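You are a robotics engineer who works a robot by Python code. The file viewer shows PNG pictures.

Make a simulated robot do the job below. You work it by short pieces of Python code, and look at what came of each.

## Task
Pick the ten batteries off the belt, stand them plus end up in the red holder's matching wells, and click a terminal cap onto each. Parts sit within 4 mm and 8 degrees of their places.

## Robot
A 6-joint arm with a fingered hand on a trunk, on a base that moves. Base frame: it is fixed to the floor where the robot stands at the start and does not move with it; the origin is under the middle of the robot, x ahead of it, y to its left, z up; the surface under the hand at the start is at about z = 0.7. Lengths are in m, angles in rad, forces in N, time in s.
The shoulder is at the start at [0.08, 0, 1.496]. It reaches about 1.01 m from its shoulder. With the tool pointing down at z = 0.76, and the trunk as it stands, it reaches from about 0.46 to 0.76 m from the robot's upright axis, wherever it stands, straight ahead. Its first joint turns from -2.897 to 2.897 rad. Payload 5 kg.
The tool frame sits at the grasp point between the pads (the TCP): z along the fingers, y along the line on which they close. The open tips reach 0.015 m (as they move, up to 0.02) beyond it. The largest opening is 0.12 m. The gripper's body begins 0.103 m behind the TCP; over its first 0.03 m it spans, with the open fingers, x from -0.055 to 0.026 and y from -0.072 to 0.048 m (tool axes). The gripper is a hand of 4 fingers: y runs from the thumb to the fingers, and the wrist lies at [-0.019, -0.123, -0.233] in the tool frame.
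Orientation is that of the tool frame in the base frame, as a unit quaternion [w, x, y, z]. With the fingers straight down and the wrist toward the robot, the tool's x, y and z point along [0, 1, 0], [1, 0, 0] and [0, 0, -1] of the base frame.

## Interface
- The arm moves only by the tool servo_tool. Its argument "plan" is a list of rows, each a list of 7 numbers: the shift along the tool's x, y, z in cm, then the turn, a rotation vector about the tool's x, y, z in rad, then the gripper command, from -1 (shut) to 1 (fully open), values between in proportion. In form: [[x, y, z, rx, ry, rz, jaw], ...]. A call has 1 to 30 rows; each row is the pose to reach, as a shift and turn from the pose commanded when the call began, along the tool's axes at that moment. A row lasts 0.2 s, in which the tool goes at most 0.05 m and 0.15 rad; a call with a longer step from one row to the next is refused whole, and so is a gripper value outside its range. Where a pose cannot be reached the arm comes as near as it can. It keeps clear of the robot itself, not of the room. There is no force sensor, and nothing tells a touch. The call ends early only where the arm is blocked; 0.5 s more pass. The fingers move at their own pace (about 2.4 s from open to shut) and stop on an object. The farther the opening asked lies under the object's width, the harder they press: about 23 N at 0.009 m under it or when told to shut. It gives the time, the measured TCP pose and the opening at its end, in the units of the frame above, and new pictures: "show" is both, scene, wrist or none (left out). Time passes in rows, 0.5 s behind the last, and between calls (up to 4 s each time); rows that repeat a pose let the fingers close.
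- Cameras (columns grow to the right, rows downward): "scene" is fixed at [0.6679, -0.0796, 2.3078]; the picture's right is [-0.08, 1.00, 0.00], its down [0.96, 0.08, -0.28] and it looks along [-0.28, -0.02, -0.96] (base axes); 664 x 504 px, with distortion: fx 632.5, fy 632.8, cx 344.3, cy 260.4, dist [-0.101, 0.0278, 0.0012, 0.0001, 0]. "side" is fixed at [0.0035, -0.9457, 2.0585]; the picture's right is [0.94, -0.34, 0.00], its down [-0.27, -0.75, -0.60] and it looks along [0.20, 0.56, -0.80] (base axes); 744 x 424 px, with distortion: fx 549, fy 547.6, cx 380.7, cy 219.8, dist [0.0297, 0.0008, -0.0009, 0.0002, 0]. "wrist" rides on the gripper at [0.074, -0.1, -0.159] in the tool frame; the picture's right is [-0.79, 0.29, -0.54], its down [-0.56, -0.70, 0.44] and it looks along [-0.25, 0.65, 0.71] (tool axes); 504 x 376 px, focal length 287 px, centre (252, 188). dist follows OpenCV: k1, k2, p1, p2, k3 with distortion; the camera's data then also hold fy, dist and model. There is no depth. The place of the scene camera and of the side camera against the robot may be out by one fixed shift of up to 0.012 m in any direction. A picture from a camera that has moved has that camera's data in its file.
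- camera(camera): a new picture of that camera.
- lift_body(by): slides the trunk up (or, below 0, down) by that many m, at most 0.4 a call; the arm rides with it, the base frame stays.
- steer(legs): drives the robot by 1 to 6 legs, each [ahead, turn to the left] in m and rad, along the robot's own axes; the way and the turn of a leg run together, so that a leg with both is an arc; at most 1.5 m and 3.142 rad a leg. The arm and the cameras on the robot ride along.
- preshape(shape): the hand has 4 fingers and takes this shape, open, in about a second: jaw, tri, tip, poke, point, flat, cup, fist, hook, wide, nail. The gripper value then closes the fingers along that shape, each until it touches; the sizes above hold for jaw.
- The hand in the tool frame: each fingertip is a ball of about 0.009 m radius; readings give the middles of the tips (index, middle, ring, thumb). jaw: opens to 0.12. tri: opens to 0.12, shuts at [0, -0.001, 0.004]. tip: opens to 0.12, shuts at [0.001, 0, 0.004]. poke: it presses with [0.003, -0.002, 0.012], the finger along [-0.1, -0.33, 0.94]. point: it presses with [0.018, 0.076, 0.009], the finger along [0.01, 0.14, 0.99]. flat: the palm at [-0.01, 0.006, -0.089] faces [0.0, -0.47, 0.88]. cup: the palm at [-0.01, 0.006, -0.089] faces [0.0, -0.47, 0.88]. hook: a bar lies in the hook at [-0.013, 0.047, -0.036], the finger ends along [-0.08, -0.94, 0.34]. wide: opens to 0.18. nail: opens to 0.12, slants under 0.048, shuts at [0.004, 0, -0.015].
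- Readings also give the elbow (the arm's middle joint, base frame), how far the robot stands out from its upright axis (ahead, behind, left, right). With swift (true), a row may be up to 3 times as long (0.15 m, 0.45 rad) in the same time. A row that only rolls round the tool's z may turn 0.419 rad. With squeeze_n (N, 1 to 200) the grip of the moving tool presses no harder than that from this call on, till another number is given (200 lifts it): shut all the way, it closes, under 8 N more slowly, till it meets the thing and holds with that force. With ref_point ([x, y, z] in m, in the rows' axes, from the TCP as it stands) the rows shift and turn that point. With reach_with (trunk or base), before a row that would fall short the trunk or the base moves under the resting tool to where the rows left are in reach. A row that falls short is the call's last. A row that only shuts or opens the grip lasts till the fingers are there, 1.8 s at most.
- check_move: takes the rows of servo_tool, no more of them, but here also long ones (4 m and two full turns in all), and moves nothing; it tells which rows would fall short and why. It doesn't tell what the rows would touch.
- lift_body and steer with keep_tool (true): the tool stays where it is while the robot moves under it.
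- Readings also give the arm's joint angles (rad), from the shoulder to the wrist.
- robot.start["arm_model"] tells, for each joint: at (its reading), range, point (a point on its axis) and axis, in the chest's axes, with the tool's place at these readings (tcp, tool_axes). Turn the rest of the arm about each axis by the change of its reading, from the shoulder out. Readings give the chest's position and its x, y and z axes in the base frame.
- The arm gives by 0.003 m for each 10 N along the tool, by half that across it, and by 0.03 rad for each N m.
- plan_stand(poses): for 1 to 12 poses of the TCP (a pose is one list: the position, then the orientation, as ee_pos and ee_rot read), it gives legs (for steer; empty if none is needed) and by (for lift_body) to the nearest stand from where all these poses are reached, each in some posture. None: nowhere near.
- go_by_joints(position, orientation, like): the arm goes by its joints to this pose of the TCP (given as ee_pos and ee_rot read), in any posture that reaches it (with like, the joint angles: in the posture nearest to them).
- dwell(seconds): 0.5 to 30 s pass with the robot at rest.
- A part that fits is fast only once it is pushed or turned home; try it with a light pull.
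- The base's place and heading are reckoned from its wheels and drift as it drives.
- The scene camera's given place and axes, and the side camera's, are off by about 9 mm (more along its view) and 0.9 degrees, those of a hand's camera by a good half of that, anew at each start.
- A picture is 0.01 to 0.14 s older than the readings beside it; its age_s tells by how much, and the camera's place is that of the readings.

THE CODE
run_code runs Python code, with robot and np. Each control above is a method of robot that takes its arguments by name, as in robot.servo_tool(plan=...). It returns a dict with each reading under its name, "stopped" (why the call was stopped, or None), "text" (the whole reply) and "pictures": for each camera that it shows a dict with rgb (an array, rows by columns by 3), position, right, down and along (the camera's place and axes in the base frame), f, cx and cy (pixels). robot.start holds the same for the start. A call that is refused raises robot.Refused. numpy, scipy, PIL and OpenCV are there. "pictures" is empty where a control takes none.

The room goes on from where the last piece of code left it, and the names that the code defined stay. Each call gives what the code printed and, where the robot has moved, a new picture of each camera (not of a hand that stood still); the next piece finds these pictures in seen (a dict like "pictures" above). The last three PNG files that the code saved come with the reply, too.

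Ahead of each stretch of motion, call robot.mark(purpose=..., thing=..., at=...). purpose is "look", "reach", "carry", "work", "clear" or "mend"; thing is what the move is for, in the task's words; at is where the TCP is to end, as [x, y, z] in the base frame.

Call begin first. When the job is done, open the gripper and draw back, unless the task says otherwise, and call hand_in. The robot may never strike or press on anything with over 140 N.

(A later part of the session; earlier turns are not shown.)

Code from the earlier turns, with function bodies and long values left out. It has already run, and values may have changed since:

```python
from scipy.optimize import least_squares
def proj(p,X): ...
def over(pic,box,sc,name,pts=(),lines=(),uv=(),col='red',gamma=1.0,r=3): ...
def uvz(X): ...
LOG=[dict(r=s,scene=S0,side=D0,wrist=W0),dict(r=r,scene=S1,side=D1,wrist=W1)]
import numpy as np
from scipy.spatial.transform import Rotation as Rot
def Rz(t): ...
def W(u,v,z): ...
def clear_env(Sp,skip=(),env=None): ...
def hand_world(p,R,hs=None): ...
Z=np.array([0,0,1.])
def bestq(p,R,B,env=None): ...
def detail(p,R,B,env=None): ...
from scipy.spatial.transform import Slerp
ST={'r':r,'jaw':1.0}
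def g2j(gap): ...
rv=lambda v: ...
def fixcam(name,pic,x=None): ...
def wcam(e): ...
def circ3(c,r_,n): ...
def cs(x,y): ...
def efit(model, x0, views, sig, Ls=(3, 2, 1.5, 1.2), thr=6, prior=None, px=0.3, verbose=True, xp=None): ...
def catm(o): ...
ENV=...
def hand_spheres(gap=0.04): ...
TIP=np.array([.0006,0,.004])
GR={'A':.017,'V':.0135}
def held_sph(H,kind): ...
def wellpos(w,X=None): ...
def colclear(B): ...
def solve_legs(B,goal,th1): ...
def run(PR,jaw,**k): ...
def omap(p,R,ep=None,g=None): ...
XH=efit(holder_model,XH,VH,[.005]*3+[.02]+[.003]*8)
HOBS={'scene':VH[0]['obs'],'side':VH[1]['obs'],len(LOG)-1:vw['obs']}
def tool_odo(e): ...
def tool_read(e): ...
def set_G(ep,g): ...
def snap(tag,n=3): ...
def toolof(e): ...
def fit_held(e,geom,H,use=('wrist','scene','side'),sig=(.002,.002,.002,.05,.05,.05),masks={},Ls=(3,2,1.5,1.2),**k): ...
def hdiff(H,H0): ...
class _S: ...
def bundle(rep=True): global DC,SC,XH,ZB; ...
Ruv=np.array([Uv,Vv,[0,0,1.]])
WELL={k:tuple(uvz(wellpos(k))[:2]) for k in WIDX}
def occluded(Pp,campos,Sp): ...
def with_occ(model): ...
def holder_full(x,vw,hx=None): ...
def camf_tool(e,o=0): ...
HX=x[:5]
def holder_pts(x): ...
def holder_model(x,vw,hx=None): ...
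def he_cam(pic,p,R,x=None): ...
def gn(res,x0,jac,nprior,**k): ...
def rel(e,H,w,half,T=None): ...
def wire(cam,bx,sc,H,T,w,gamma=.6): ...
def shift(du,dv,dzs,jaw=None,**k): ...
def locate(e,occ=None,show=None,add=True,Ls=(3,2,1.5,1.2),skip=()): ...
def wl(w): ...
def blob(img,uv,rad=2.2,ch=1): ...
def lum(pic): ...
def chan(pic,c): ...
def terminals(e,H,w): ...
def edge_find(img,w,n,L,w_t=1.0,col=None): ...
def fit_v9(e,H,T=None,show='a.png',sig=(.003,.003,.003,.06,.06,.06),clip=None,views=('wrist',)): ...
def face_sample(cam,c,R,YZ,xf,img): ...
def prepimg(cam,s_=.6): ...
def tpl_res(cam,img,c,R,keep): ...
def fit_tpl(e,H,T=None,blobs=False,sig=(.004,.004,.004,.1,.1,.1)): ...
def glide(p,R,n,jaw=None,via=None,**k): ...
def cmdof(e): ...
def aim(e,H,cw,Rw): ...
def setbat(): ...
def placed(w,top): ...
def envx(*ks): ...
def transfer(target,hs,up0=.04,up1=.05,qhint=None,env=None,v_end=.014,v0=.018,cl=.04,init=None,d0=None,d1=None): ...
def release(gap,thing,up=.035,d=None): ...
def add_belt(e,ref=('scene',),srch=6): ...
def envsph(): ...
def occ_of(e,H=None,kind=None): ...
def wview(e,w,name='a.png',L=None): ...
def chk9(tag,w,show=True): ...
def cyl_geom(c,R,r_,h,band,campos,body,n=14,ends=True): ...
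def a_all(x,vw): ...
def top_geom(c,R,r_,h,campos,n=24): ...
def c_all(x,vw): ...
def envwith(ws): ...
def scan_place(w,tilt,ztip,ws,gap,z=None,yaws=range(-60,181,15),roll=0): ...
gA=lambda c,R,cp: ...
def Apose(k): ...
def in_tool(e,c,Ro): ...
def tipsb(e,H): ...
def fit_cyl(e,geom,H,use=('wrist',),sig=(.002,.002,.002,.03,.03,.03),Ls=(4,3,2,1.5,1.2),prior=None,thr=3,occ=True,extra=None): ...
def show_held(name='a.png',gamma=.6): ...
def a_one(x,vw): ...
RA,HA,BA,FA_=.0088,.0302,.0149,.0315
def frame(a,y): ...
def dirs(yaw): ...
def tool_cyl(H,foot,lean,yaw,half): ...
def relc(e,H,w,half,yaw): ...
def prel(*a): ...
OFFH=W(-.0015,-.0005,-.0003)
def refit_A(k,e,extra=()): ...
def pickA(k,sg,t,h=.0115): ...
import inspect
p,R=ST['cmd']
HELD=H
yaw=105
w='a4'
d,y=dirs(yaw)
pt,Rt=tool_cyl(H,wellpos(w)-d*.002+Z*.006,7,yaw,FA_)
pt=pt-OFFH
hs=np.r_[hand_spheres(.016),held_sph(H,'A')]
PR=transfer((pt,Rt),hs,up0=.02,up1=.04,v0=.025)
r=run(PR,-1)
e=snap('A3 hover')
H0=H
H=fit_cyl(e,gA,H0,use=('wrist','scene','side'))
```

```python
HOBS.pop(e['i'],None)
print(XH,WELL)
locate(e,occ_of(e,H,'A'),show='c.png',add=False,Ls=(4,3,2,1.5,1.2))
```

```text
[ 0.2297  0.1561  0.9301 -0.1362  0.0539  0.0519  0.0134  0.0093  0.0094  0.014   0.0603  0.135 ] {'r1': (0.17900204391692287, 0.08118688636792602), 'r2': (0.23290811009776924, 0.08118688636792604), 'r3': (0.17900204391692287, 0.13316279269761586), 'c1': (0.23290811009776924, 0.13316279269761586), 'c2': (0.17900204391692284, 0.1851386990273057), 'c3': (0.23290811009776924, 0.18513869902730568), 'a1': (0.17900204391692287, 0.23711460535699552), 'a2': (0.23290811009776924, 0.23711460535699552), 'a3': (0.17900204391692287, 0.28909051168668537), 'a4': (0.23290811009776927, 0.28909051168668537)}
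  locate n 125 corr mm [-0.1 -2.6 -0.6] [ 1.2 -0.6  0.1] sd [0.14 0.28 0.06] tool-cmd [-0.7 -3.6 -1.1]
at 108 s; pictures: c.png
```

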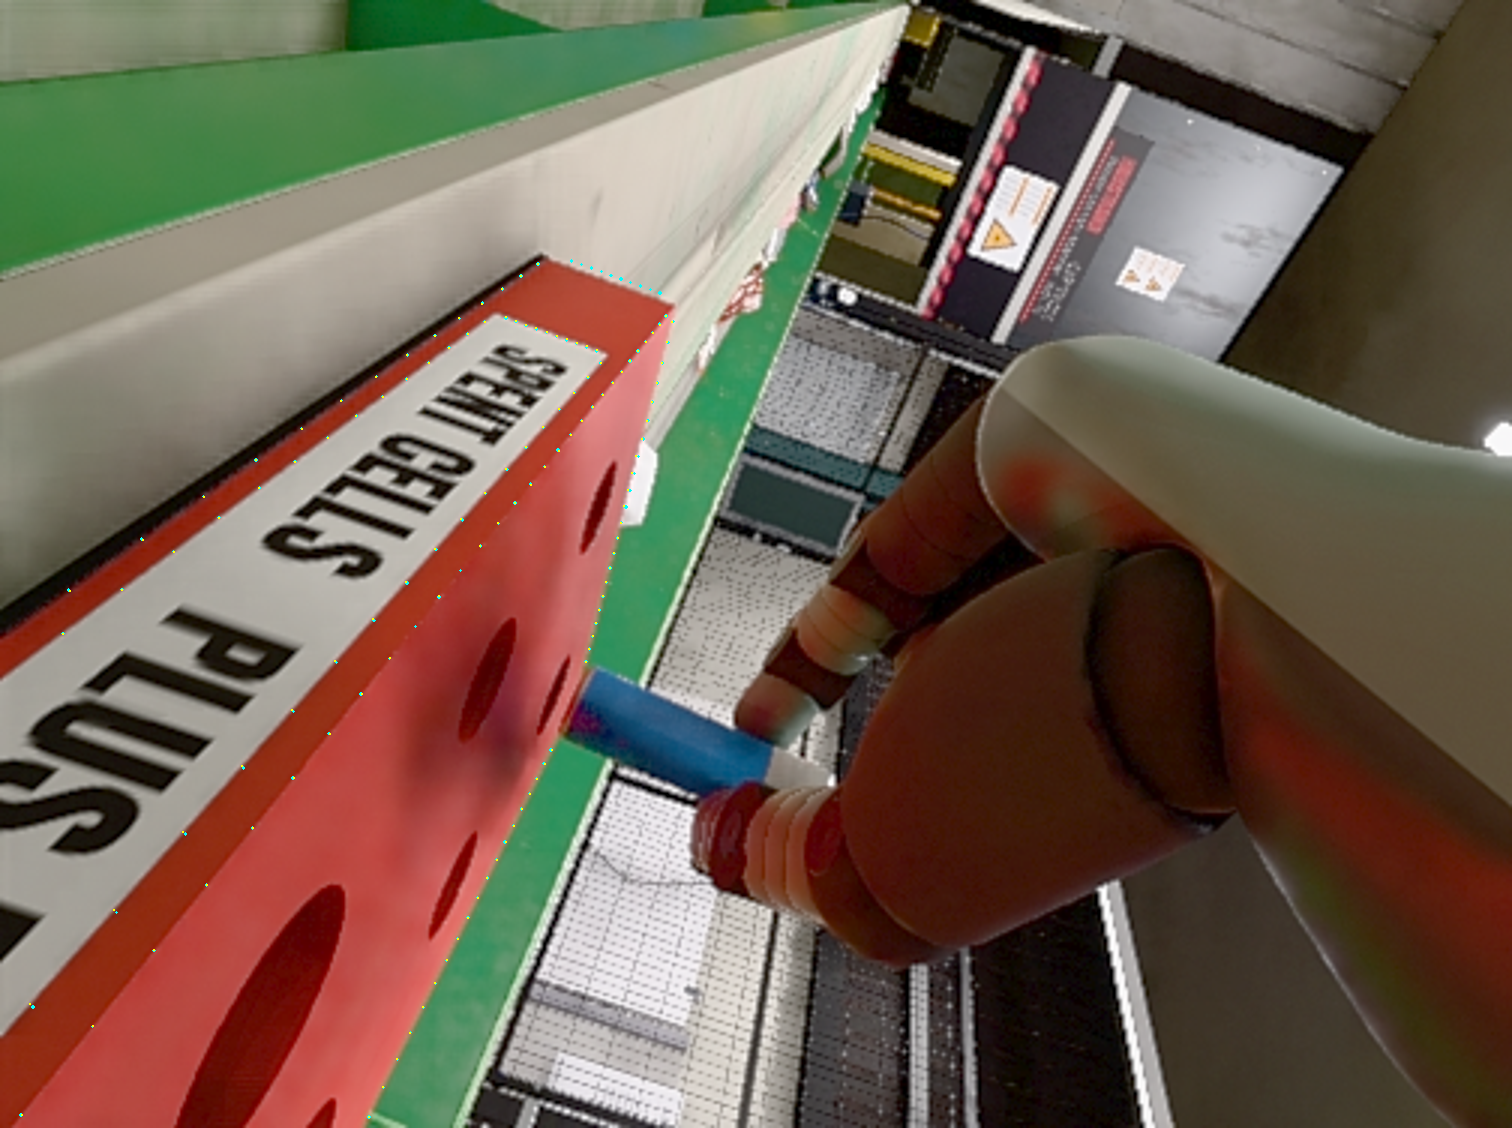

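```python
import cv2
def wellpoly(w,n=72):
    c=wellpos(w)
    if w[0]=='r': return None
    return circ3(c,XH[6] if w[0]=='c' else XH[7],n)[0]
def pcent(P):
    x,y=P[:,0],P[:,1]; x1,y1=np.roll(x,-1),np.roll(y,-1); a=x*y1-x1*y; A=a.sum()/2
    return np.array([((x+x1)*a).sum(),((y+y1)*a).sum()])/(6*A),abs(A)
def wblob(cam,w,pad=3,off=(0,0)):
    img=cam['rgb'][...,0].astype(np.float32); P=proj(cam,wellpoly(w)); c0,A=pcent(P); off=np.array(off,float)
    if (P.min(0)<pad+4).any() or (P.max(0)>np.array(img.shape[::-1])-pad-5).any(): return None
    for it in range(3):
        m=np.zeros(img.shape,np.uint8); cv2.fillPoly(m,[np.round((P+off)*16).astype(np.int32)],1,shift=4)
        k=lambda r_:cv2.getStructuringElement(cv2.MORPH_ELLIPSE,(2*r_+1,2*r_+1)); pd=pad if it==0 else 2
        m1=cv2.dilate(m,k(pd)); ring=(cv2.dilate(m,k(pd+1))>0)&(m1==0)
        yy,xx=np.where(ring); X=lambda x,y:np.c_[np.ones(len(x)),x-c0[0],y-c0[1]]
        co=least_squares(lambda p:X(xx,yy)@p-img[yy,xx],[np.median(img[ring]),0,0],loss='cauchy',f_scale=4).x
        yy,xx=np.where(m1>0); bg=X(xx,yy)@co; v=img[yy,xx]/bg; lo=np.percentile(v,max(3,40*A/len(v)))
        al=np.clip(((1-v)/(1-lo)-.2)/.6,0,1); c=np.array([(al*xx).sum(),(al*yy).sum()])/al.sum(); off=c-c0
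    Pd=P-c0; ev=np.linalg.eigh(Pd.T@Pd)[1][:,1]; ev*=np.sign(ev[1]); t=(np.c_[xx,yy]-c)@ev
    return c,off,al.sum()/A,2*np.sqrt((al*t*t).sum()/al.sum())/np.abs(Pd@ev).max()
e.pop('tool',None); print('reading')
for k in ['c2','c3','a1','a2','a3','a4']: print(k,wblob(wcam(e),k))
locate(e,occ_of(e,H,'A'),add=False)
for k in ['c2','c3','a1','a2','a3','a4']: print(k,wblob(wcam(e),k))
print(uvz(wcam(e)['position']),HX)
over(wcam(e),(40,140,240,350),6,'c.png',lines=[np.r_[wellpoly(k),wellpoly(k)[:1]] for k in ['c2','c3','a1','a2','a3','a4']],gamma=.7)
```

```text
reading
c2 None
c3 None
a1 (array([162.7048, 225.1985]), array([ 2.4755, -1.3824]), 0.995593063649226, 0.9181660493728051)
a2 (array([150.7308, 294.0457]), array([ 1.5516, -0.9757]), 1.055271440311942, 1.089005843805802)
a3 (array([199.1588, 168.442 ]), array([ 1.4606, -0.3455]), 0.9610559930022995, 1.000156811832321)
a4 (array([183.4137, 232.5465]), array([0.1646, 1.1423]), 1.0985986657593594, 1.14293901610539)
  locate n 125 corr mm [-0.  -2.6 -0.6] [ 1.1 -0.5 -0. ] sd [0.14 0.28 0.06] tool-cmd [-0.7 -3.6 -1.1]
c2 None
c3 None
a1 (array([163.0451, 224.1098]), array([-1.0158,  0.6706]), 1.0105273329809537, 0.9022283843193916)
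a2 (array([150.6808, 294.1421]), array([-1.6988,  2.5752]), 1.1262489816525834, 1.1022938627059184)
a3 (array([199.152 , 168.4602]), array([-0.8523,  1.3488]), 1.025710876894988, 1.01247697333758)
a4 (array([183.6148, 232.1988]), array([-1.7126,  2.8789]), 1.1293013232885434, 1.1204883093391833)
[0.0828 0.1466 0.9571] [ 0.0275 -0.1004  0.0974  0.0036  0.0239]
at 108 s; pictures: c.png
```

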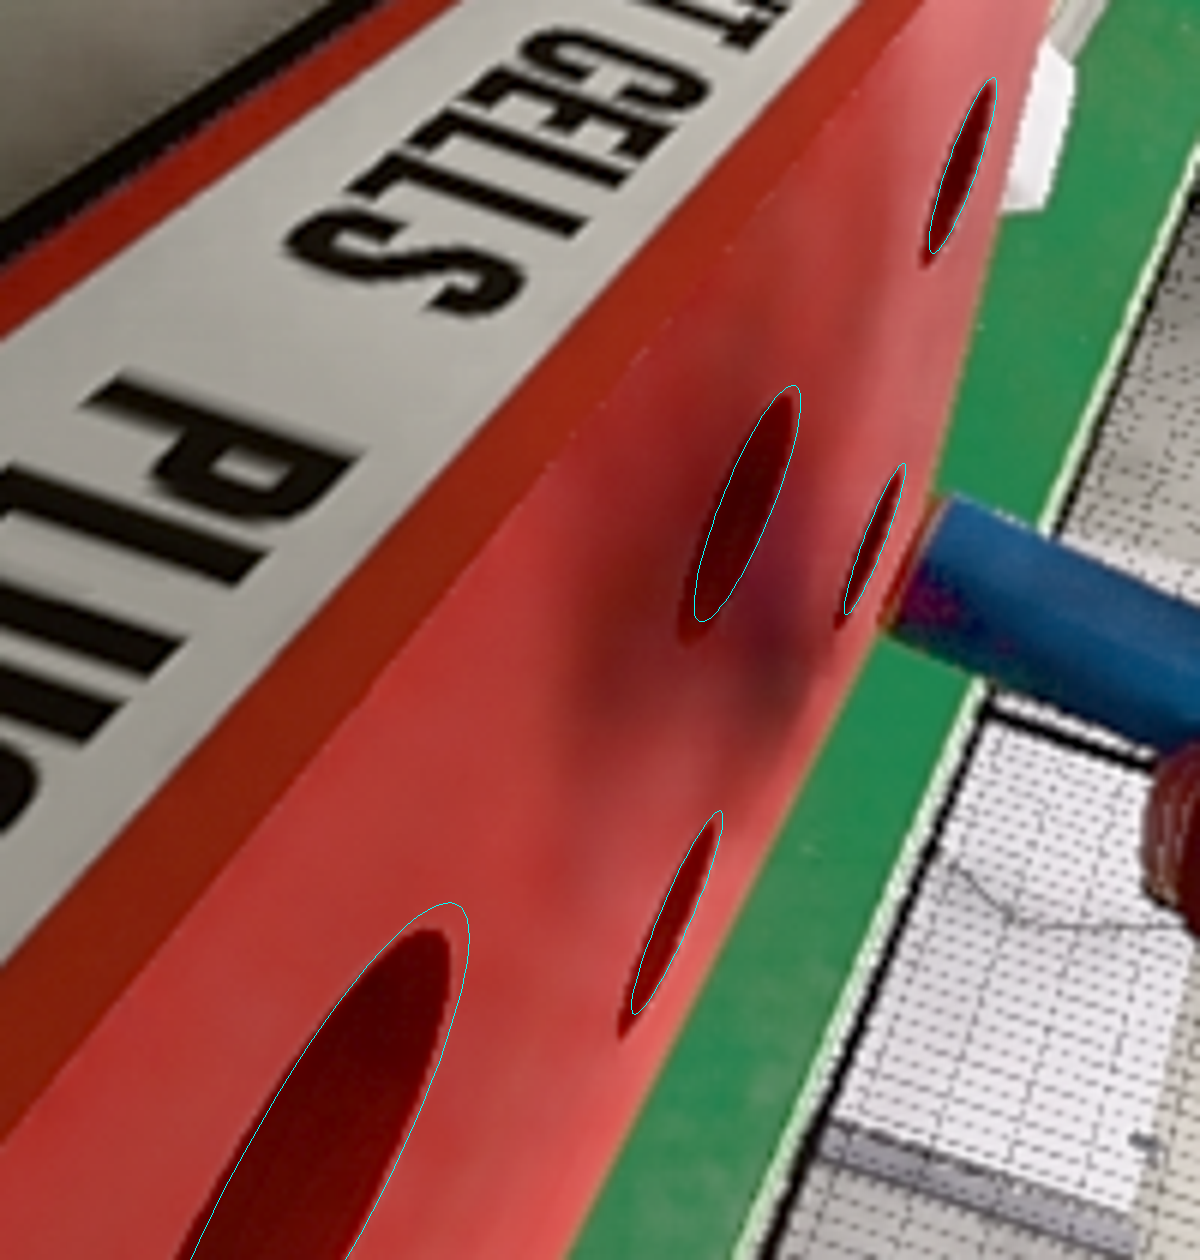

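```python
def seg_vis(cam,P,occ): return not occluded(P,cam['position'],occ).any()
def locate2(e,occ,ws,sw=.35,show=None,we=.25):
    e.pop('tool',None); T=toolof(e); cam0=wcam(e); B={}
    for k in ws:
        if not seg_vis(cam0,wellpoly(k,16),occ): continue
        b=wblob(cam0,k)
        if b is not None and .7<b[2]<1.5: B[k]=b[0]
    cf=camf_tool(e,0); vw=dict(camf=cf,occ=occ,w=we)
    def mod(x,vw):
        o=list(holder_model(XH,vw)); tt=np.abs(o[1]@(Rz(XH[3])[:,1]))>.95; o[2]=o[2]&(tt|(np.arange(len(tt))>=148)&(np.abs(o[0][:,2]-XH[2])<1e-4)); return tuple(o)
    pr=lambda x:np.concatenate([(pcent(proj(cf(x),wellpoly(k,24)))[0]-c)/sw for k,c in B.items()]) if B else []
    x=efit(with_occ(mod),np.zeros(6),[vw],[.0009]*3+[.0018]*3,thr=4,Ls=(3,2,1.5,1.2),px=.45,verbose=False,prior=pr); e['tool']=(T[0]+x[:3],rv(x[3:])@T[1])
    print('  locate2',list(B),'res px',np.round(np.array(pr(x))*sw,1),'corr',np.round(1000*Ruv@x[:3],1),np.round(1000*x[3:],1),'sd',np.round(1000*efit.sd[:3],2),'tool-cmd',np.round(1000*Ruv@(e['tool'][0]-e['cmd'][0]),1))
    if show:
        P=np.concatenate([proj(wcam(e),wellpoly(k)) for k in B]); bx=(max(0,int(P[:,0].min()-25)),max(0,int(P[:,1].min()-12)),int(P[:,0].max()+45),int(P[:,1].max()+12))
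        over(wcam(e),bx,6,show,lines=[np.r_[wellpoly(k),wellpoly(k)[:1]] for k in ws],gamma=.7)
locate2(e,occ_of(e,H,'A'),['a2','a3','a4','c2','c3'],show='c.png')
def gA2(c,R,cp): return catm([gA(c,R,cp),top_geom(c,R,RA,HA,cp)])
H1=fit_cyl(e,gA,H0,use=('wrist','scene','side')); print(hdiff(H1,H0)); print(prel(e,H1,w,FA_,yaw))
H2=fit_cyl(e,gA,H0,use=('wrist',)); print(hdiff(H2,H0)); print(prel(e,H2,w,FA_,yaw))
# top blob
for cn in ('scene','side'):
    cam=fixcam(cn,e[cn]); p_,R_=toolof(e); top=p_+R_@(H1['c']+H1['R'][:,2]*HA); u0=proj(cam,top)[0]; print(cn,u0,blob(cam['rgb'],u0,5.5,2)-u0)
print(tipsb(e,H1),tipsb(e,H2))
```

```text
locate2 ['a2', 'a3'] res px [ 0.2  0.1 -0.   0.1] corr [-0.1 -0.8 -0.6] [ 0.  -0.6 -0.3] sd [0.28 0.25 0.15] tool-cmd [-0.8 -1.9 -1.1]
  fit [(41, 0.39), (31, 0.4), (16, 0.79)]
c [ 0.0128 -0.0012  0.0112] d_mm [-0.2  0.7  0.7] d_deg [-0.8 -3.   2.6]
foot along,across,z mm [0.9 0.6 5. ] lean [ 3.8 -2.7]
  fit [(42, 0.4)]
c [ 0.013  -0.0013  0.011 ] d_mm [0.  0.5 0.6] d_deg [-0.5 -1.6  2. ]
foot along,across,z mm [-0.1  0.1  4.9] lean [ 5.2 -2.1]
scene [504.4285 264.7975] [ 0.2603 -0.34  ]
side [330.0129  97.9104] [ 0.4825 -0.8247]
[[ 0.0038 -0.0154  0.0119]
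 [ 0.0044  0.0178  0.013 ]] [[ 0.0039 -0.0154  0.0121]
 [ 0.0045  0.0178  0.0128]]
at 108 s; pictures: c.png
```

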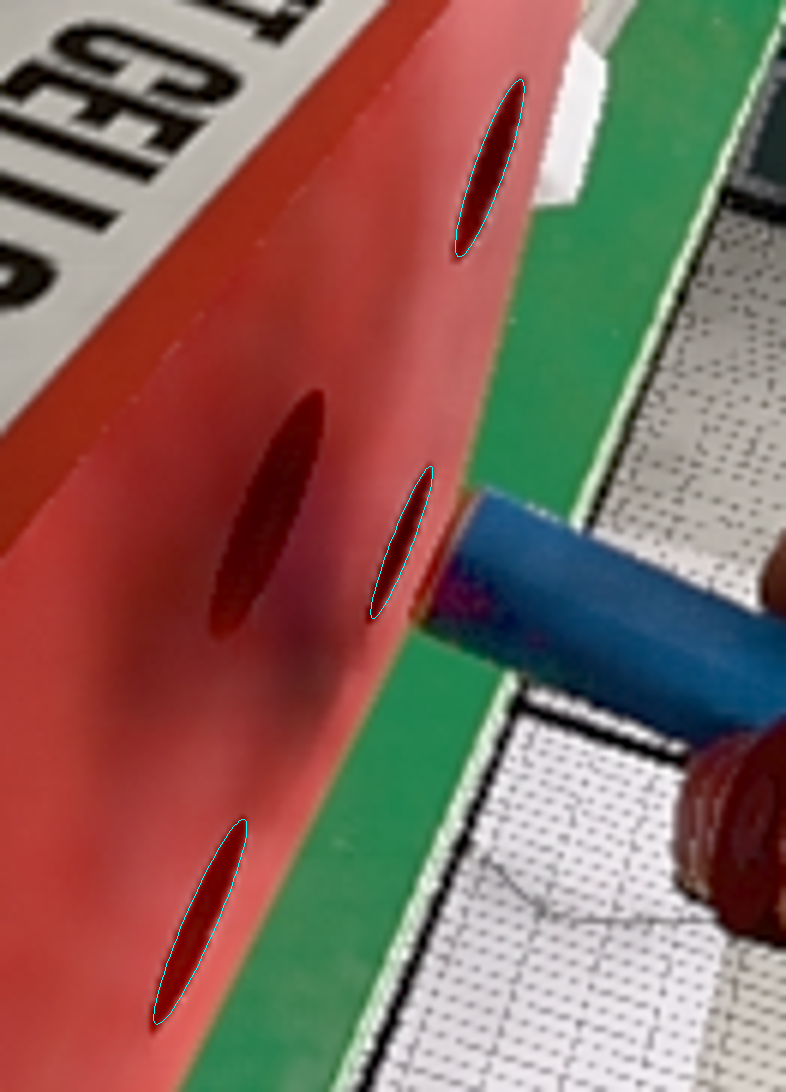

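```python
def hmean(A,B_): return dict(c=(A['c']+B_['c'])/2,R=Slerp([0,1],Rot.from_matrix([A['R'],B_['R']]))(.5).as_matrix())
H=hmean(H1,H2)
def cgoal(e,H,w,al,ac,z,lean,yaw,half):
    d,y=dirs(yaw); T=toolof(e); pc,Rc=cmdof(e)
    pt,Rt=tool_cyl(H,wellpos(w)+1e-3*(d*al+y*ac+Z*z),lean,yaw,half)
    return pt+(pc-T[0]),Rt@T[1].T@Rc
SEQ=[(-1.3,0,2.0,7),(-1.5,0,-.6,7),(.2,0,-1.0,7),(1.4,0,-1.9,6),(1.0,0,-3.5,4),(.3,0,-6,1.5)]
PR=[cgoal(e,H,w,*s,yaw,.0312) for s in SEQ]
print(np.round([1000*Ruv@(p_-ST['cmd'][0]) for p_,_ in PR],1))
eh=e; Hh=H
r=run(PR,-1)
e=snap('A3 in 6'); locate2(e,occ_of(e,H,'A'),['a2','a3','c2','c3'])
H1=fit_cyl(e,gA,H,use=('wrist','scene','side')); print(hdiff(H1,H)); print(prel(e,H1,w,FA_,yaw)); show_held('a.png'); wview(e,w,'b.png')
```

```text
[[ -0.1   1.6  -3.1]
 [ -0.3   1.5  -5.7]
 [  1.4   2.   -6.1]
 [  1.7   2.1  -7.1]
 [ -0.2   1.5  -8.8]
 [ -2.9   0.8 -11.5]]
t 109.4 stop None pos [0.2642 0.2636 0.9716] gap 0.0094 q [-1.6  -0.07  0.    1.62 -1.25 -0.7  -0.05] chest [-0.0498 -0.2267  1.5074] tips [[0.0024, 0.0143, 0.0044], [0.0015, -0.0165, 0.0042]]
 err mm [ 0.8 -0.6 -0.4] deg [ 0.07 -0.34 -0.05]
  locate2 ['a2', 'a3'] res px [ 0.4 -0.5 -0.4  0.8] corr [ 4.1  1.5 -0.9] [-0.2 -0.2  0.4] sd [0.4  0.29 0.13] tool-cmd [ 4.5  1.2 -1. ]
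  fit [(33, 0.61), (25, 0.38), (16, 0.75)]
c [ 0.0143 -0.0034  0.0076] d_mm [ 1.4 -2.2 -3.6] d_deg [-0.2 -0.2  0.6]
foot along,across,z mm [ 2.6 -0.3 -6.6] lean [ 1.1 -0.5]
at 109 s; pictures: scene, wrist, side, a.png, b.png
```

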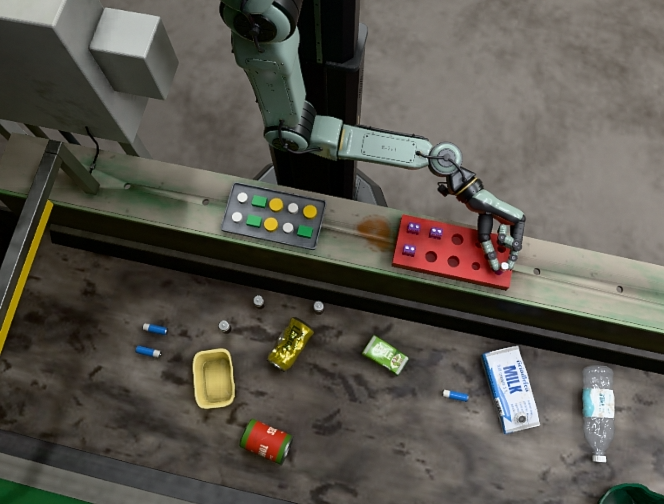

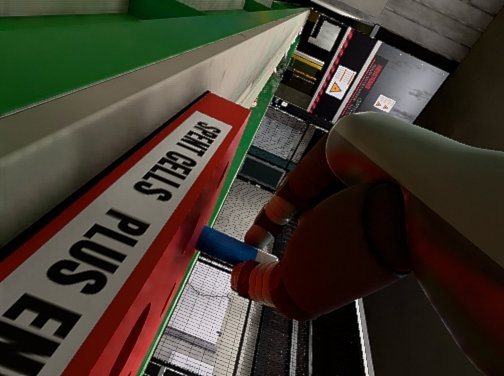

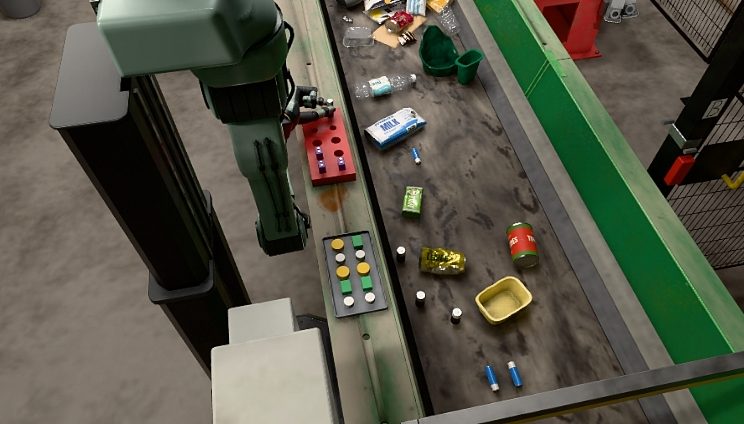

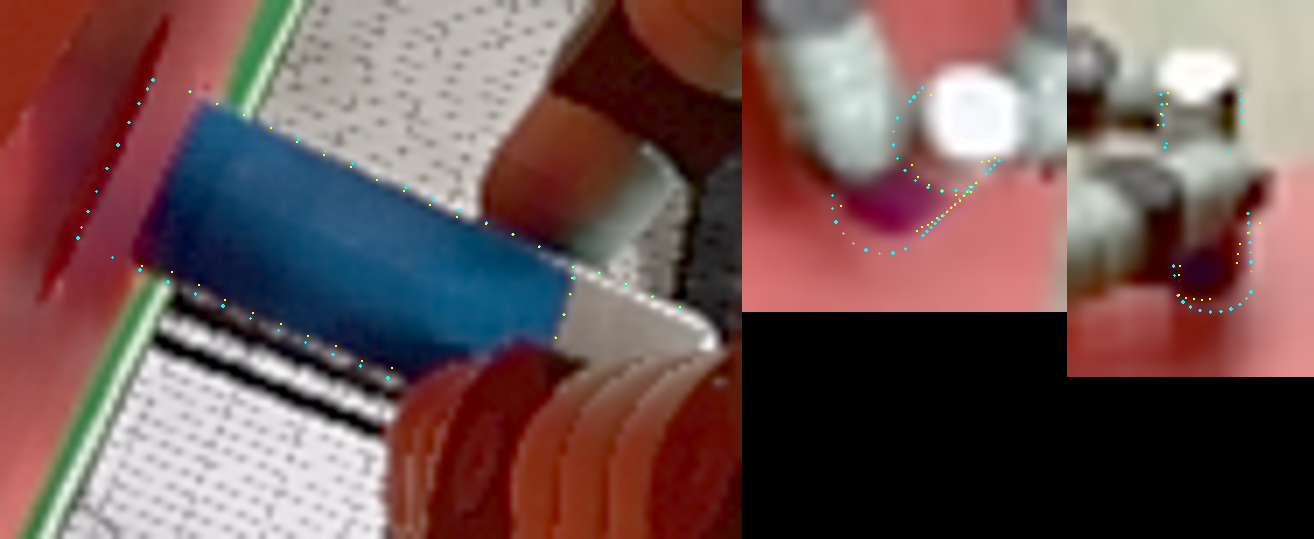

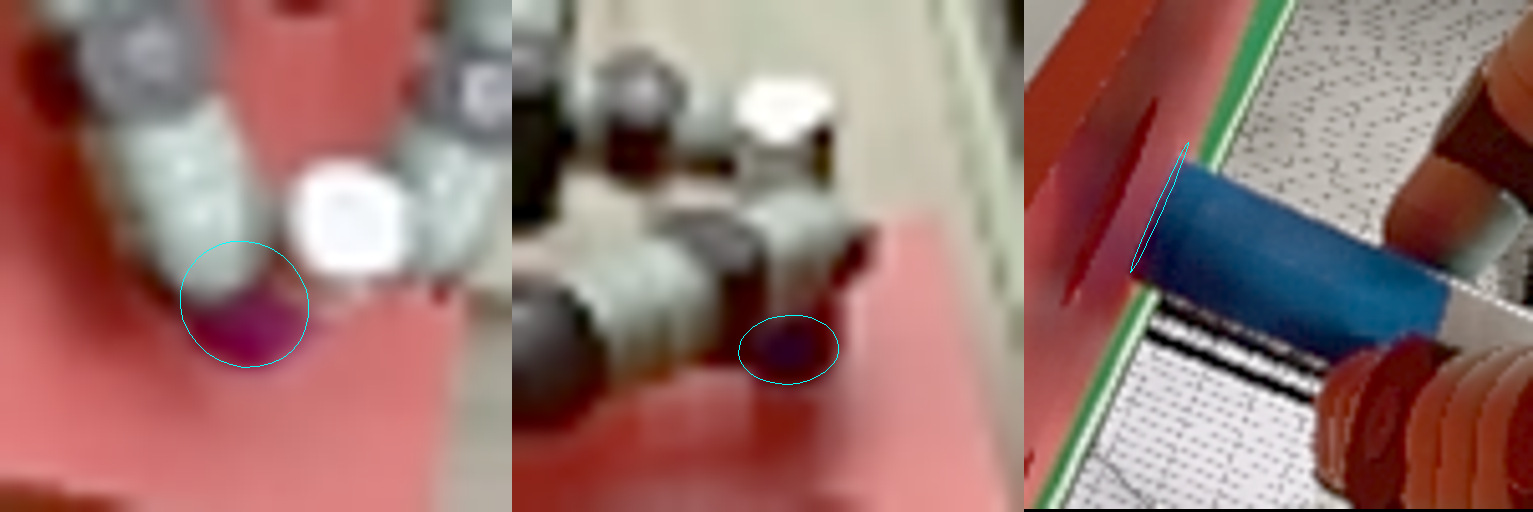

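```python
SEQ2=[(.3,0,-9,1),(.3,0,-13,.5),(.3,0,-16.5,0),(.3,0,-18.8,0)]
PR=[cgoal(eh,Hh,w,*s,yaw,.0312) for s in SEQ2]
print(np.round([1000*Ruv@(p_-ST['cmd'][0]) for p_,_ in PR],1)); print(detail(*PR[-1],ST['base']))
r=run(PR,-1)
e=snap('A3 down'); 
H1=fit_cyl(e,gA,H1,use=('wrist','scene','side')); print(hdiff(H1,H)); print(prel(e,H1,w,FA_,yaw)); wview(e,w,'b.png')
```

```text
[[ -0.4  -0.1  -3.1]
 [ -0.8  -0.2  -7.1]
 [ -1.2  -0.3 -10.7]
 [ -1.2  -0.3 -13. ]]
sc 1.43 z 1.51 q [-1.61 -0.06  0.    1.57 -1.33 -0.7   0.03] env 0.084 holder/8 col 0.047
t 110.4 stop None pos [0.2613 0.2635 0.9577] gap 0.0094 q [-1.61 -0.06  0.    1.56 -1.34 -0.7   0.04] chest [-0.0498 -0.2267  1.5074] tips [[0.0024, 0.0143, 0.0044], [0.0015, -0.0165, 0.0042]]
 err mm [-0.9 -0.5 -1.3] deg [-0.07  0.01 -0.22]
  fit [(16, 0.29), (27, 0.28), (19, 0.62)]
c [ 0.0125 -0.0018  0.0114] d_mm [-0.4 -0.6  0.3] d_deg [ 0.5 -0.8 -2.1]
foot along,across,z mm [  1.6  -0.7 -18.3] lean [-0.6  2.3]
at 110 s; pictures: scene, wrist, side, b.png
```

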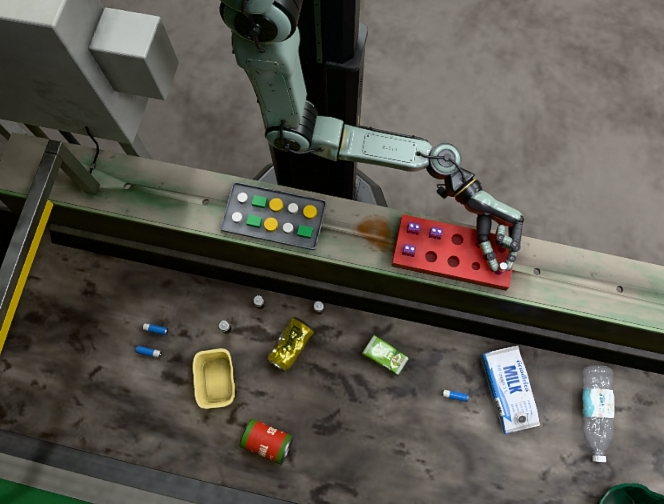

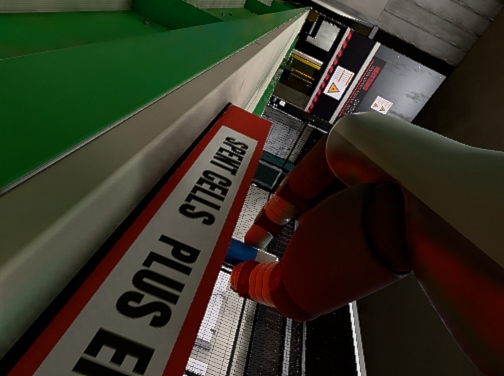

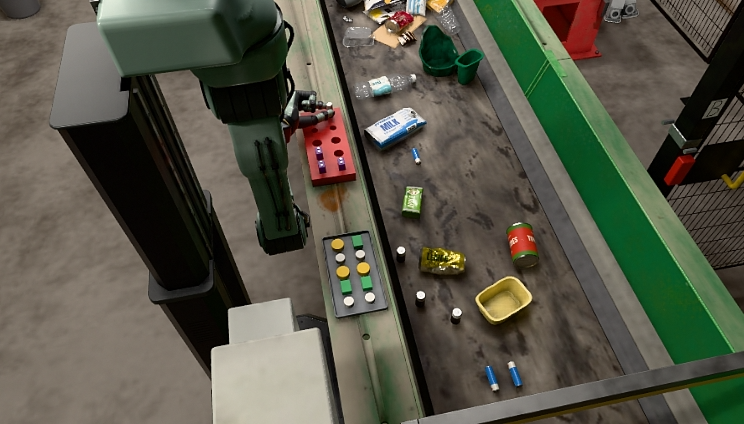

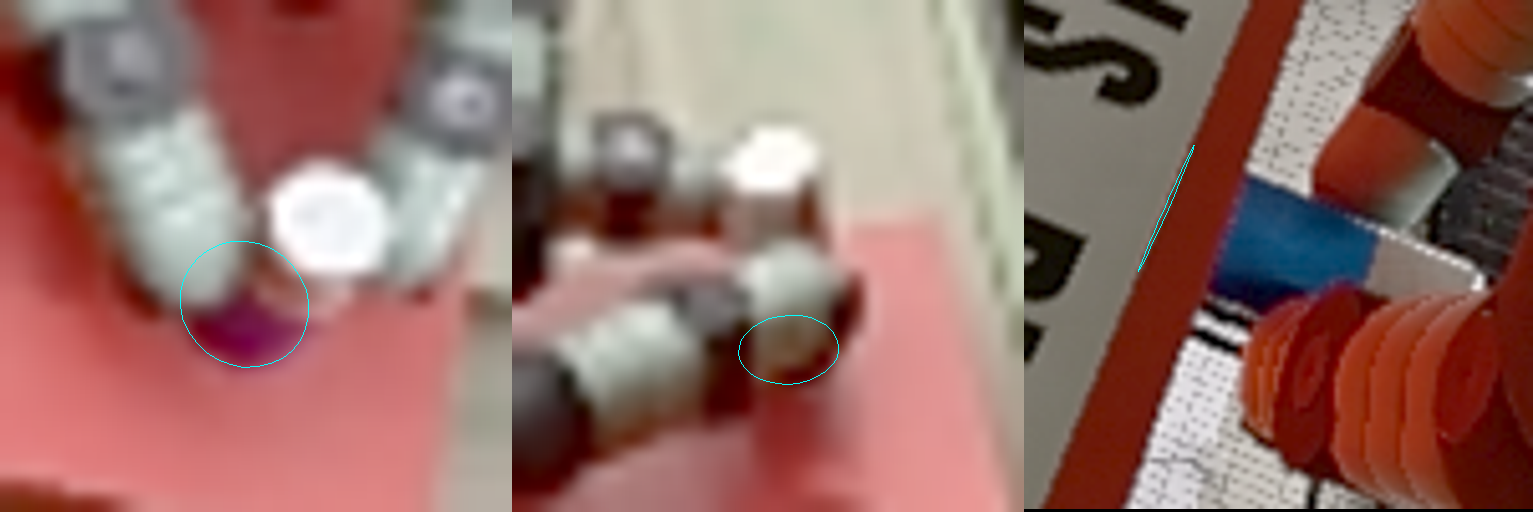

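```python
placed('a4',.975)
print(GR,TIP)
for k in ('A1','A2','A4'):
    x,vs=refit_A(k,e)
```

```text
{'A': 0.014, 'V': 0.0135} [0.0006 0.     0.004 ]
  fit [(64, 0.32), (56, 0.3)]
A1 (0.5044594430771332, -0.5035274883007851, -89.73425621282745)
  fit [(56, 0.22), (64, 0.26)]
A2 (0.5644251892746054, -0.5033005108673022, 90.26434607506783)
  fit [(56, 0.15), (53, 0.36)]
A4 (0.5046989489519162, 0.27535309393690965, -90.21707212236977)
at 110 s; pictures: none, as the robot has not moved
```

```python
B=ST['base']
for t in (35,40,45,50):
    p,R=pickA('A2',-1,t,h=.0105); print(t,detail(p,R,B), 'hand',clear_env(hand_world(p,R,hand_spheres(.03)),env=envx('A2','belt')), 'belt',np.round(np.sort((lambda S:S[:,2]-S[:,3]-.7)(hand_world(p,R,hand_spheres(.03))))[:8],4))
    Hp=dict(c=R.T@(Apose('A2')[0]-p),R=R.T@Apose('A2')[1])
    for yw in range(-45,61,15):
        o=[]
        for lean,z in ((7,.005),(0,-.02)):
            pt,Rt=tool_cyl(Hp,wellpos('a2')+Z*z,lean,yw,FA_); sc,q=bestq(pt,Rt,B); o.append('%.2f/%.0f'%(sc,1000*clear_env(hand_world(pt,Rt,hand_spheres(.03)))[0]))
        print('   yaw',yw,o,np.round(q,2) if q is not None else None, np.round(Ruv@Rt[:,2],2))
```

```text
35 sc 1.07 z 1.51 q [ 0.34  0.22  0.    0.84 -0.82 -0.32  0.14] env 0.045 tray/12 col 0.091 hand (0.009983726376430073, 'A1', 3) belt [-0.0006  0.0001  0.005   0.0087  0.0097  0.0107  0.0156  0.0173]
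   yaw -45 ['1.16/15', '1.18/4'] [-1.71  0.09  0.    1.51 -1.1  -1.68  2.76] [ 0.58  0.58 -0.57]
   yaw -30 ['1.45/18', '1.41/9'] [-1.67 -0.06  0.    1.68 -1.08 -1.42  2.6 ] [ 0.41  0.71 -0.57]
   yaw -15 ['1.46/23', '1.44/9'] [-1.57 -0.18  0.    1.8  -1.   -1.1   2.41] [ 0.21  0.79 -0.57]
   yaw 0 ['1.03/25', '1.14/11'] [-1.38 -0.26  0.    1.87 -0.77 -0.75  2.07] [-0.    0.82 -0.57]
   yaw 15 ['0.52/28', '0.74/11'] [-1.15 -0.28  0.    1.88 -0.12 -0.52  1.31] [-0.21  0.79 -0.57]
   yaw 30 ['0.65/30', '0.80/12'] [-0.94 -0.22  0.    1.84  0.61 -0.65  0.47] [-0.41  0.71 -0.57]
   yaw 45 ['1.52/24', '1.50/15'] [-0.81 -0.11  0.    1.73  0.91 -0.93  0.08] [-0.58  0.58 -0.57]
   yaw 60 ['2.00/17', '1.96/11'] [-0.74  0.03  0.    1.58  1.04 -1.2  -0.14] [-0.71  0.41 -0.57]
40 sc 1.04 z 1.51 q [ 0.3   0.23  0.    0.78 -1.17 -0.35  0.46] env 0.042 tray/12 col 0.092 hand (0.009552795736955479, 'A1', 3) belt [-0.0006  0.0001  0.0046  0.0082  0.0089  0.0099  0.0145  0.0162]
   yaw -45 ['1.17/23', '1.20/13'] [-1.69  0.11  0.    1.54 -1.04 -1.71  2.66] [ 0.54  0.54 -0.64]
   yaw -30 ['1.43/27', '1.40/14'] [-1.65 -0.03  0.    1.71 -1.01 -1.47  2.49] [ 0.38  0.66 -0.64]
   yaw -15 ['1.45/30', '1.44/14'] [-1.56 -0.16  0.    1.83 -0.92 -1.17  2.28] [ 0.2   0.74 -0.64]
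   yaw 0 ['1.08/33', '1.19/15'] [-1.39 -0.24  0.    1.9  -0.7  -0.86  1.95] [-0.    0.77 -0.64]
   yaw 15 ['0.62/34', '0.85/16'] [-1.18 -0.26  0.    1.92 -0.18 -0.64  1.32] [-0.2   0.74 -0.64]
   yaw 30 ['0.71/31', '0.88/16'] [-0.98 -0.21  0.    1.88  0.44 -0.71  0.58] [-0.38  0.66 -0.64]
   yaw 45 ['1.50/24', '1.49/17'] [-0.84 -0.11  0.    1.79  0.78 -0.95  0.15] [-0.54  0.54 -0.64]
   yaw 60 ['1.98/17', '1.94/11'] [-0.77  0.02  0.    1.65  0.94 -1.2  -0.1 ] [-0.66  0.38 -0.64]
45 sc 0.98 z 1.51 q [ 0.26  0.25  0.    0.7  -1.48 -0.41  0.74] env 0.039 ledge/12 col 0.095 hand (0.005426702353720201, 'C1', 53) belt [-0.0006  0.0002  0.0042  0.0076  0.0079  0.0089  0.0133  0.015 ]
   yaw -45 ['1.19/26', '1.23/17'] [-1.67  0.13  0.    1.57 -0.98 -1.75  2.57] [ 0.5   0.5  -0.71]
   yaw -30 ['1.41/32', '1.39/17'] [-1.63 -0.01  0.    1.73 -0.95 -1.52  2.38] [ 0.35  0.61 -0.71]
   yaw -15 ['1.44/36', '1.44/17'] [-1.55 -0.13  0.    1.85 -0.86 -1.25  2.17] [ 0.18  0.68 -0.71]
   yaw 0 ['1.14/38', '1.26/17'] [-1.4  -0.21  0.    1.92 -0.65 -0.97  1.84] [-0.    0.71 -0.71]
   yaw 15 ['0.74/38', '0.98/17'] [-1.2  -0.23  0.    1.95 -0.23 -0.77  1.31] [-0.18  0.68 -0.71]
   yaw 30 ['0.80/31', '0.99/17'] [-1.02 -0.2   0.    1.91  0.3  -0.79  0.67] [-0.35  0.61 -0.71]
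   yaw 45 ['1.50/24', '1.50/17'] [-0.88 -0.11  0.    1.83  0.65 -0.98  0.22] [-0.5   0.5  -0.71]
   yaw 60 ['1.96/17', '1.92/11'] [-0.8   0.02  0.    1.7   0.84 -1.2  -0.07] [-0.61  0.35 -0.71]
50 sc 0.96 z 1.51 q [ 0.22  0.29  0.    0.57 -1.73 -0.49  0.97] env 0.038 ledge/12 col 0.100 hand (-0.00852115155060717, 'C1', 53) belt [-0.0006  0.0002  0.0037  0.0069  0.007   0.008   0.012   0.0137]
   yaw -45 ['1.11/26', '1.06/17'] [-1.64  0.15  0.    1.58 -0.93 -1.79  2.48] [ 0.45  0.45 -0.77]
   yaw -30 ['1.39/32', '1.40/17'] [-1.61  0.02  0.    1.74 -0.9  -1.58  2.29] [ 0.32  0.56 -0.77]
   yaw -15 ['1.44/37', '1.45/17'] [-1.54 -0.09  0.    1.86 -0.81 -1.34  2.06] [ 0.17  0.62 -0.77]
   yaw 0 ['1.21/42', '1.33/17'] [-1.41 -0.17  0.    1.94 -0.62 -1.08  1.75] [-0.    0.64 -0.77]
   yaw 15 ['0.88/38', '1.12/17'] [-1.23 -0.2   0.    1.97 -0.28 -0.89  1.29] [-0.17  0.62 -0.77]
   yaw 30 ['0.92/31', '1.11/17'] [-1.06 -0.18  0.    1.94  0.17 -0.87  0.73] [-0.32  0.56 -0.77]
   yaw 45 ['1.52/24', '1.53/17'] [-0.92 -0.1   0.    1.87  0.52 -1.01  0.28] [-0.45  0.45 -0.77]
   yaw 60 ['1.94/17', '1.90/11'] [-0.84  0.01  0.    1.75  0.73 -1.2  -0.03] [-0.56  0.32 -0.77]
at 110 s; pictures: none, as the robot has not moved
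```

```python
d,y=dirs(105)
release(.033,'blue battery',d=-d*.016+Z*.03)
k='A2'; pk,Rk=pickA(k,-1,40,h=.0105); hov=pk+Z*.028
PR=transfer((hov,Rk),hand_spheres(.033),up0=.012,up1=.02,env=envx(k),v0=.03,v_end=.022); print(len(PR))
```

```text
t 112.7 stop None pos [0.2454 0.262  0.9883] gap 0.0352 q [-1.66 -0.08  0.    1.66 -1.25 -0.76 -0.08] chest [-0.0499 -0.2267  1.5074] tips [[0.0011, 0.0268, 0.005], [-0.0007, -0.0259, 0.0028]]
 err mm [-0.9  0.1 -0.7] deg [-0.08  0.17 -0.22]
  q goal [ 0.3   0.16  0.    0.97 -0.9  -0.41  0.17] cost 0.63 rows 27 arm (0.046, 'tray', 12, 26) hand (0.013, 'in_a4', 9, 0) col 0.028 jm 0.58 q4min 0.97 |q6|min 0.41
  mid-path rows 80 arm (0.051, 'tray', 12, 76) hand (0.02, 'in_a4', 9, 1) col 0.028 jm 0.58 q4min 1.08 |q6|min 0.47
27
at 113 s; pictures: scene, wrist, side
```

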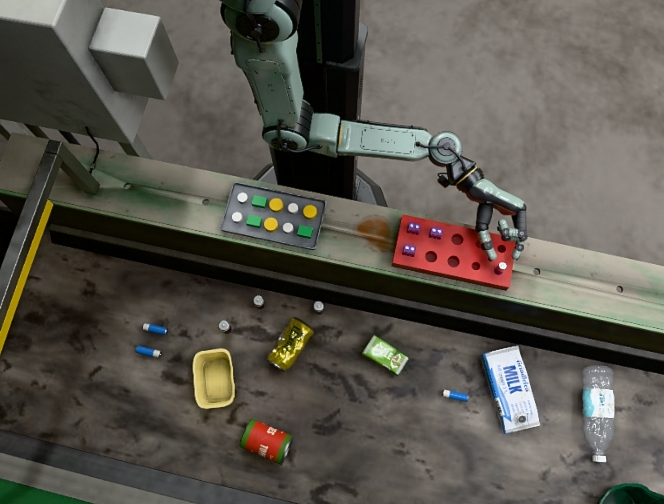

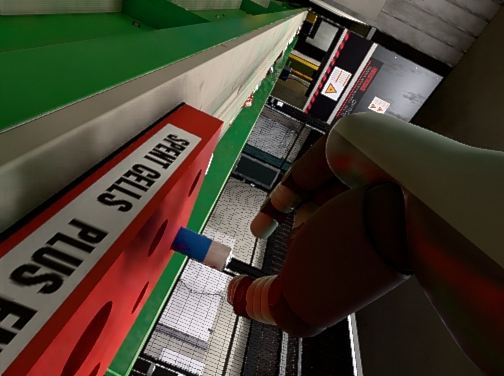

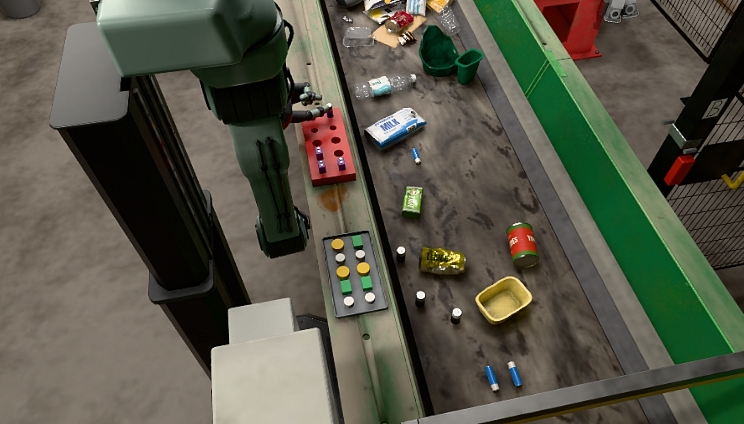

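```python
eA4=snap('a4 placed')
robot.mark(purpose='reach',thing='blue battery',at=list(map(float,pk)))
r=run(PR,g2j(.031))
e=snap('A2 hover')
c0,R0=Apose(k); H0=in_tool(e,c0,R0)
H1=fit_cyl(e,gA,H0,use=('wrist',),sig=(.002,.002,.002,.02,.02,.02)); print(hdiff(H1,H0)); show_held('a.png')
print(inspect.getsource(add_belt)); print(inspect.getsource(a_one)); print([(x['i'],x['tag']) for x in LOG])
```

```text
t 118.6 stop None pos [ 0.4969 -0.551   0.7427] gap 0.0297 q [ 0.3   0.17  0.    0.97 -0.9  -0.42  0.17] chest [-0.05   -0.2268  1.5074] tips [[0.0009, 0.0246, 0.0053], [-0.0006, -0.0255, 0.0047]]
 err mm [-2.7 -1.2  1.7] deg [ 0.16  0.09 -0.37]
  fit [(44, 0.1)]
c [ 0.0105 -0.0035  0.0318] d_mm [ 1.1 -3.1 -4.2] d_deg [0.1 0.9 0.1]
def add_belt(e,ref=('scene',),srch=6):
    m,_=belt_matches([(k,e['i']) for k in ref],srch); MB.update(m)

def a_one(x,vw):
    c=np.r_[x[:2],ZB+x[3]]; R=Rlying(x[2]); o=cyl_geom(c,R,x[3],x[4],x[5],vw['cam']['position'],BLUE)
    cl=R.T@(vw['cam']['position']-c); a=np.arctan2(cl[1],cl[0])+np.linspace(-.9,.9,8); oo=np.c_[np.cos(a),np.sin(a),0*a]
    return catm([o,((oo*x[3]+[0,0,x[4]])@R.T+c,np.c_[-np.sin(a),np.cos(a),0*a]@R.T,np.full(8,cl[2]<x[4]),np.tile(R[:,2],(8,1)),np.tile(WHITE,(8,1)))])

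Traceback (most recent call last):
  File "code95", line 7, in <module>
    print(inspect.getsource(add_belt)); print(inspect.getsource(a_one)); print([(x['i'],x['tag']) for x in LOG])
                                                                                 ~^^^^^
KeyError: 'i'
at 119 s; pictures: scene, wrist, side, a.png
```

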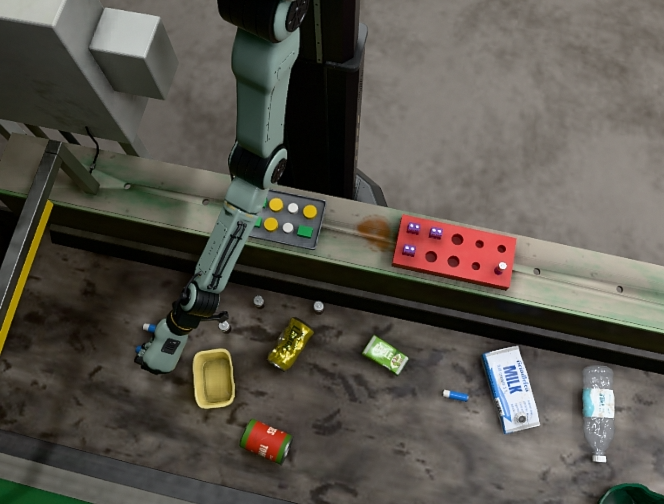

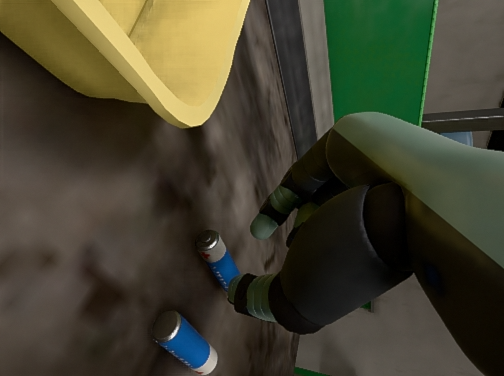

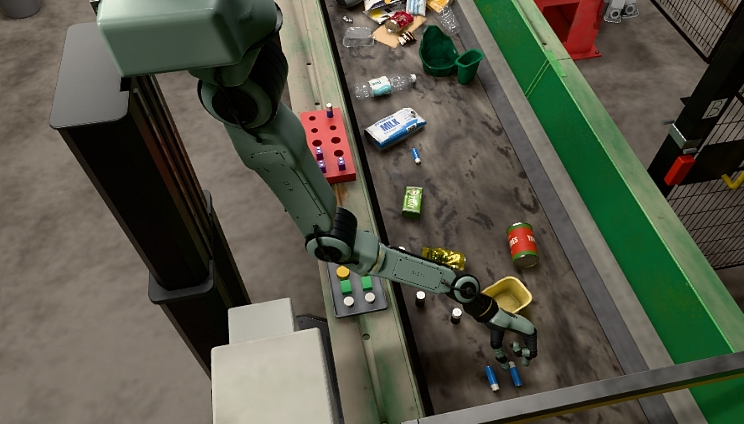

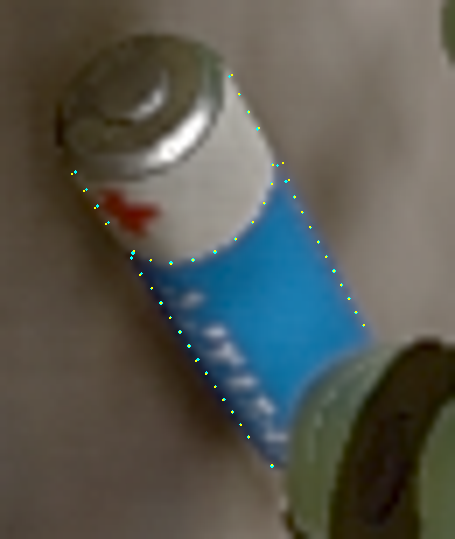

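```python
pk2=pk+W(.0002,0,-.0005)
r=run([(pk2+Z*dz,Rk) for dz in (.02,.011,.004,.001,0)],g2j(.031))
e0=snap('A2 down'); 
H0=in_tool(e0,c0,R0); H1=fit_cyl(e0,gA,H0,use=('wrist','scene','side'),sig=(.001,.001,.001,.02,.02,.02)); print(hdiff(H1,H0)); print(tipsb(e0,H1)); show_held('a.png')
```

```text
t 119.9 stop None pos [ 0.4955 -0.5516  0.7147] gap 0.0301 q [ 0.3   0.23  0.    0.78 -1.18 -0.35  0.46] chest [-0.05   -0.2269  1.5074] tips [[0.0009, 0.0246, 0.0053], [-0.0006, -0.0255, 0.0047]]
 err mm [-4.3 -1.7  2.2] deg [ 0.16  0.15 -0.22]
  fit [(30, 0.22), (21, 0.4), (55, 0.24)]
c [-0.0085 -0.0002  0.014 ] d_mm [-0.8 -0.3 -0.8] d_deg [-0.5  1.5 -0.6]
[[ 0.0003  0.025   0.0124]
 [ 0.0018 -0.0251  0.0125]]
at 120 s; pictures: scene, wrist, side, a.png
```

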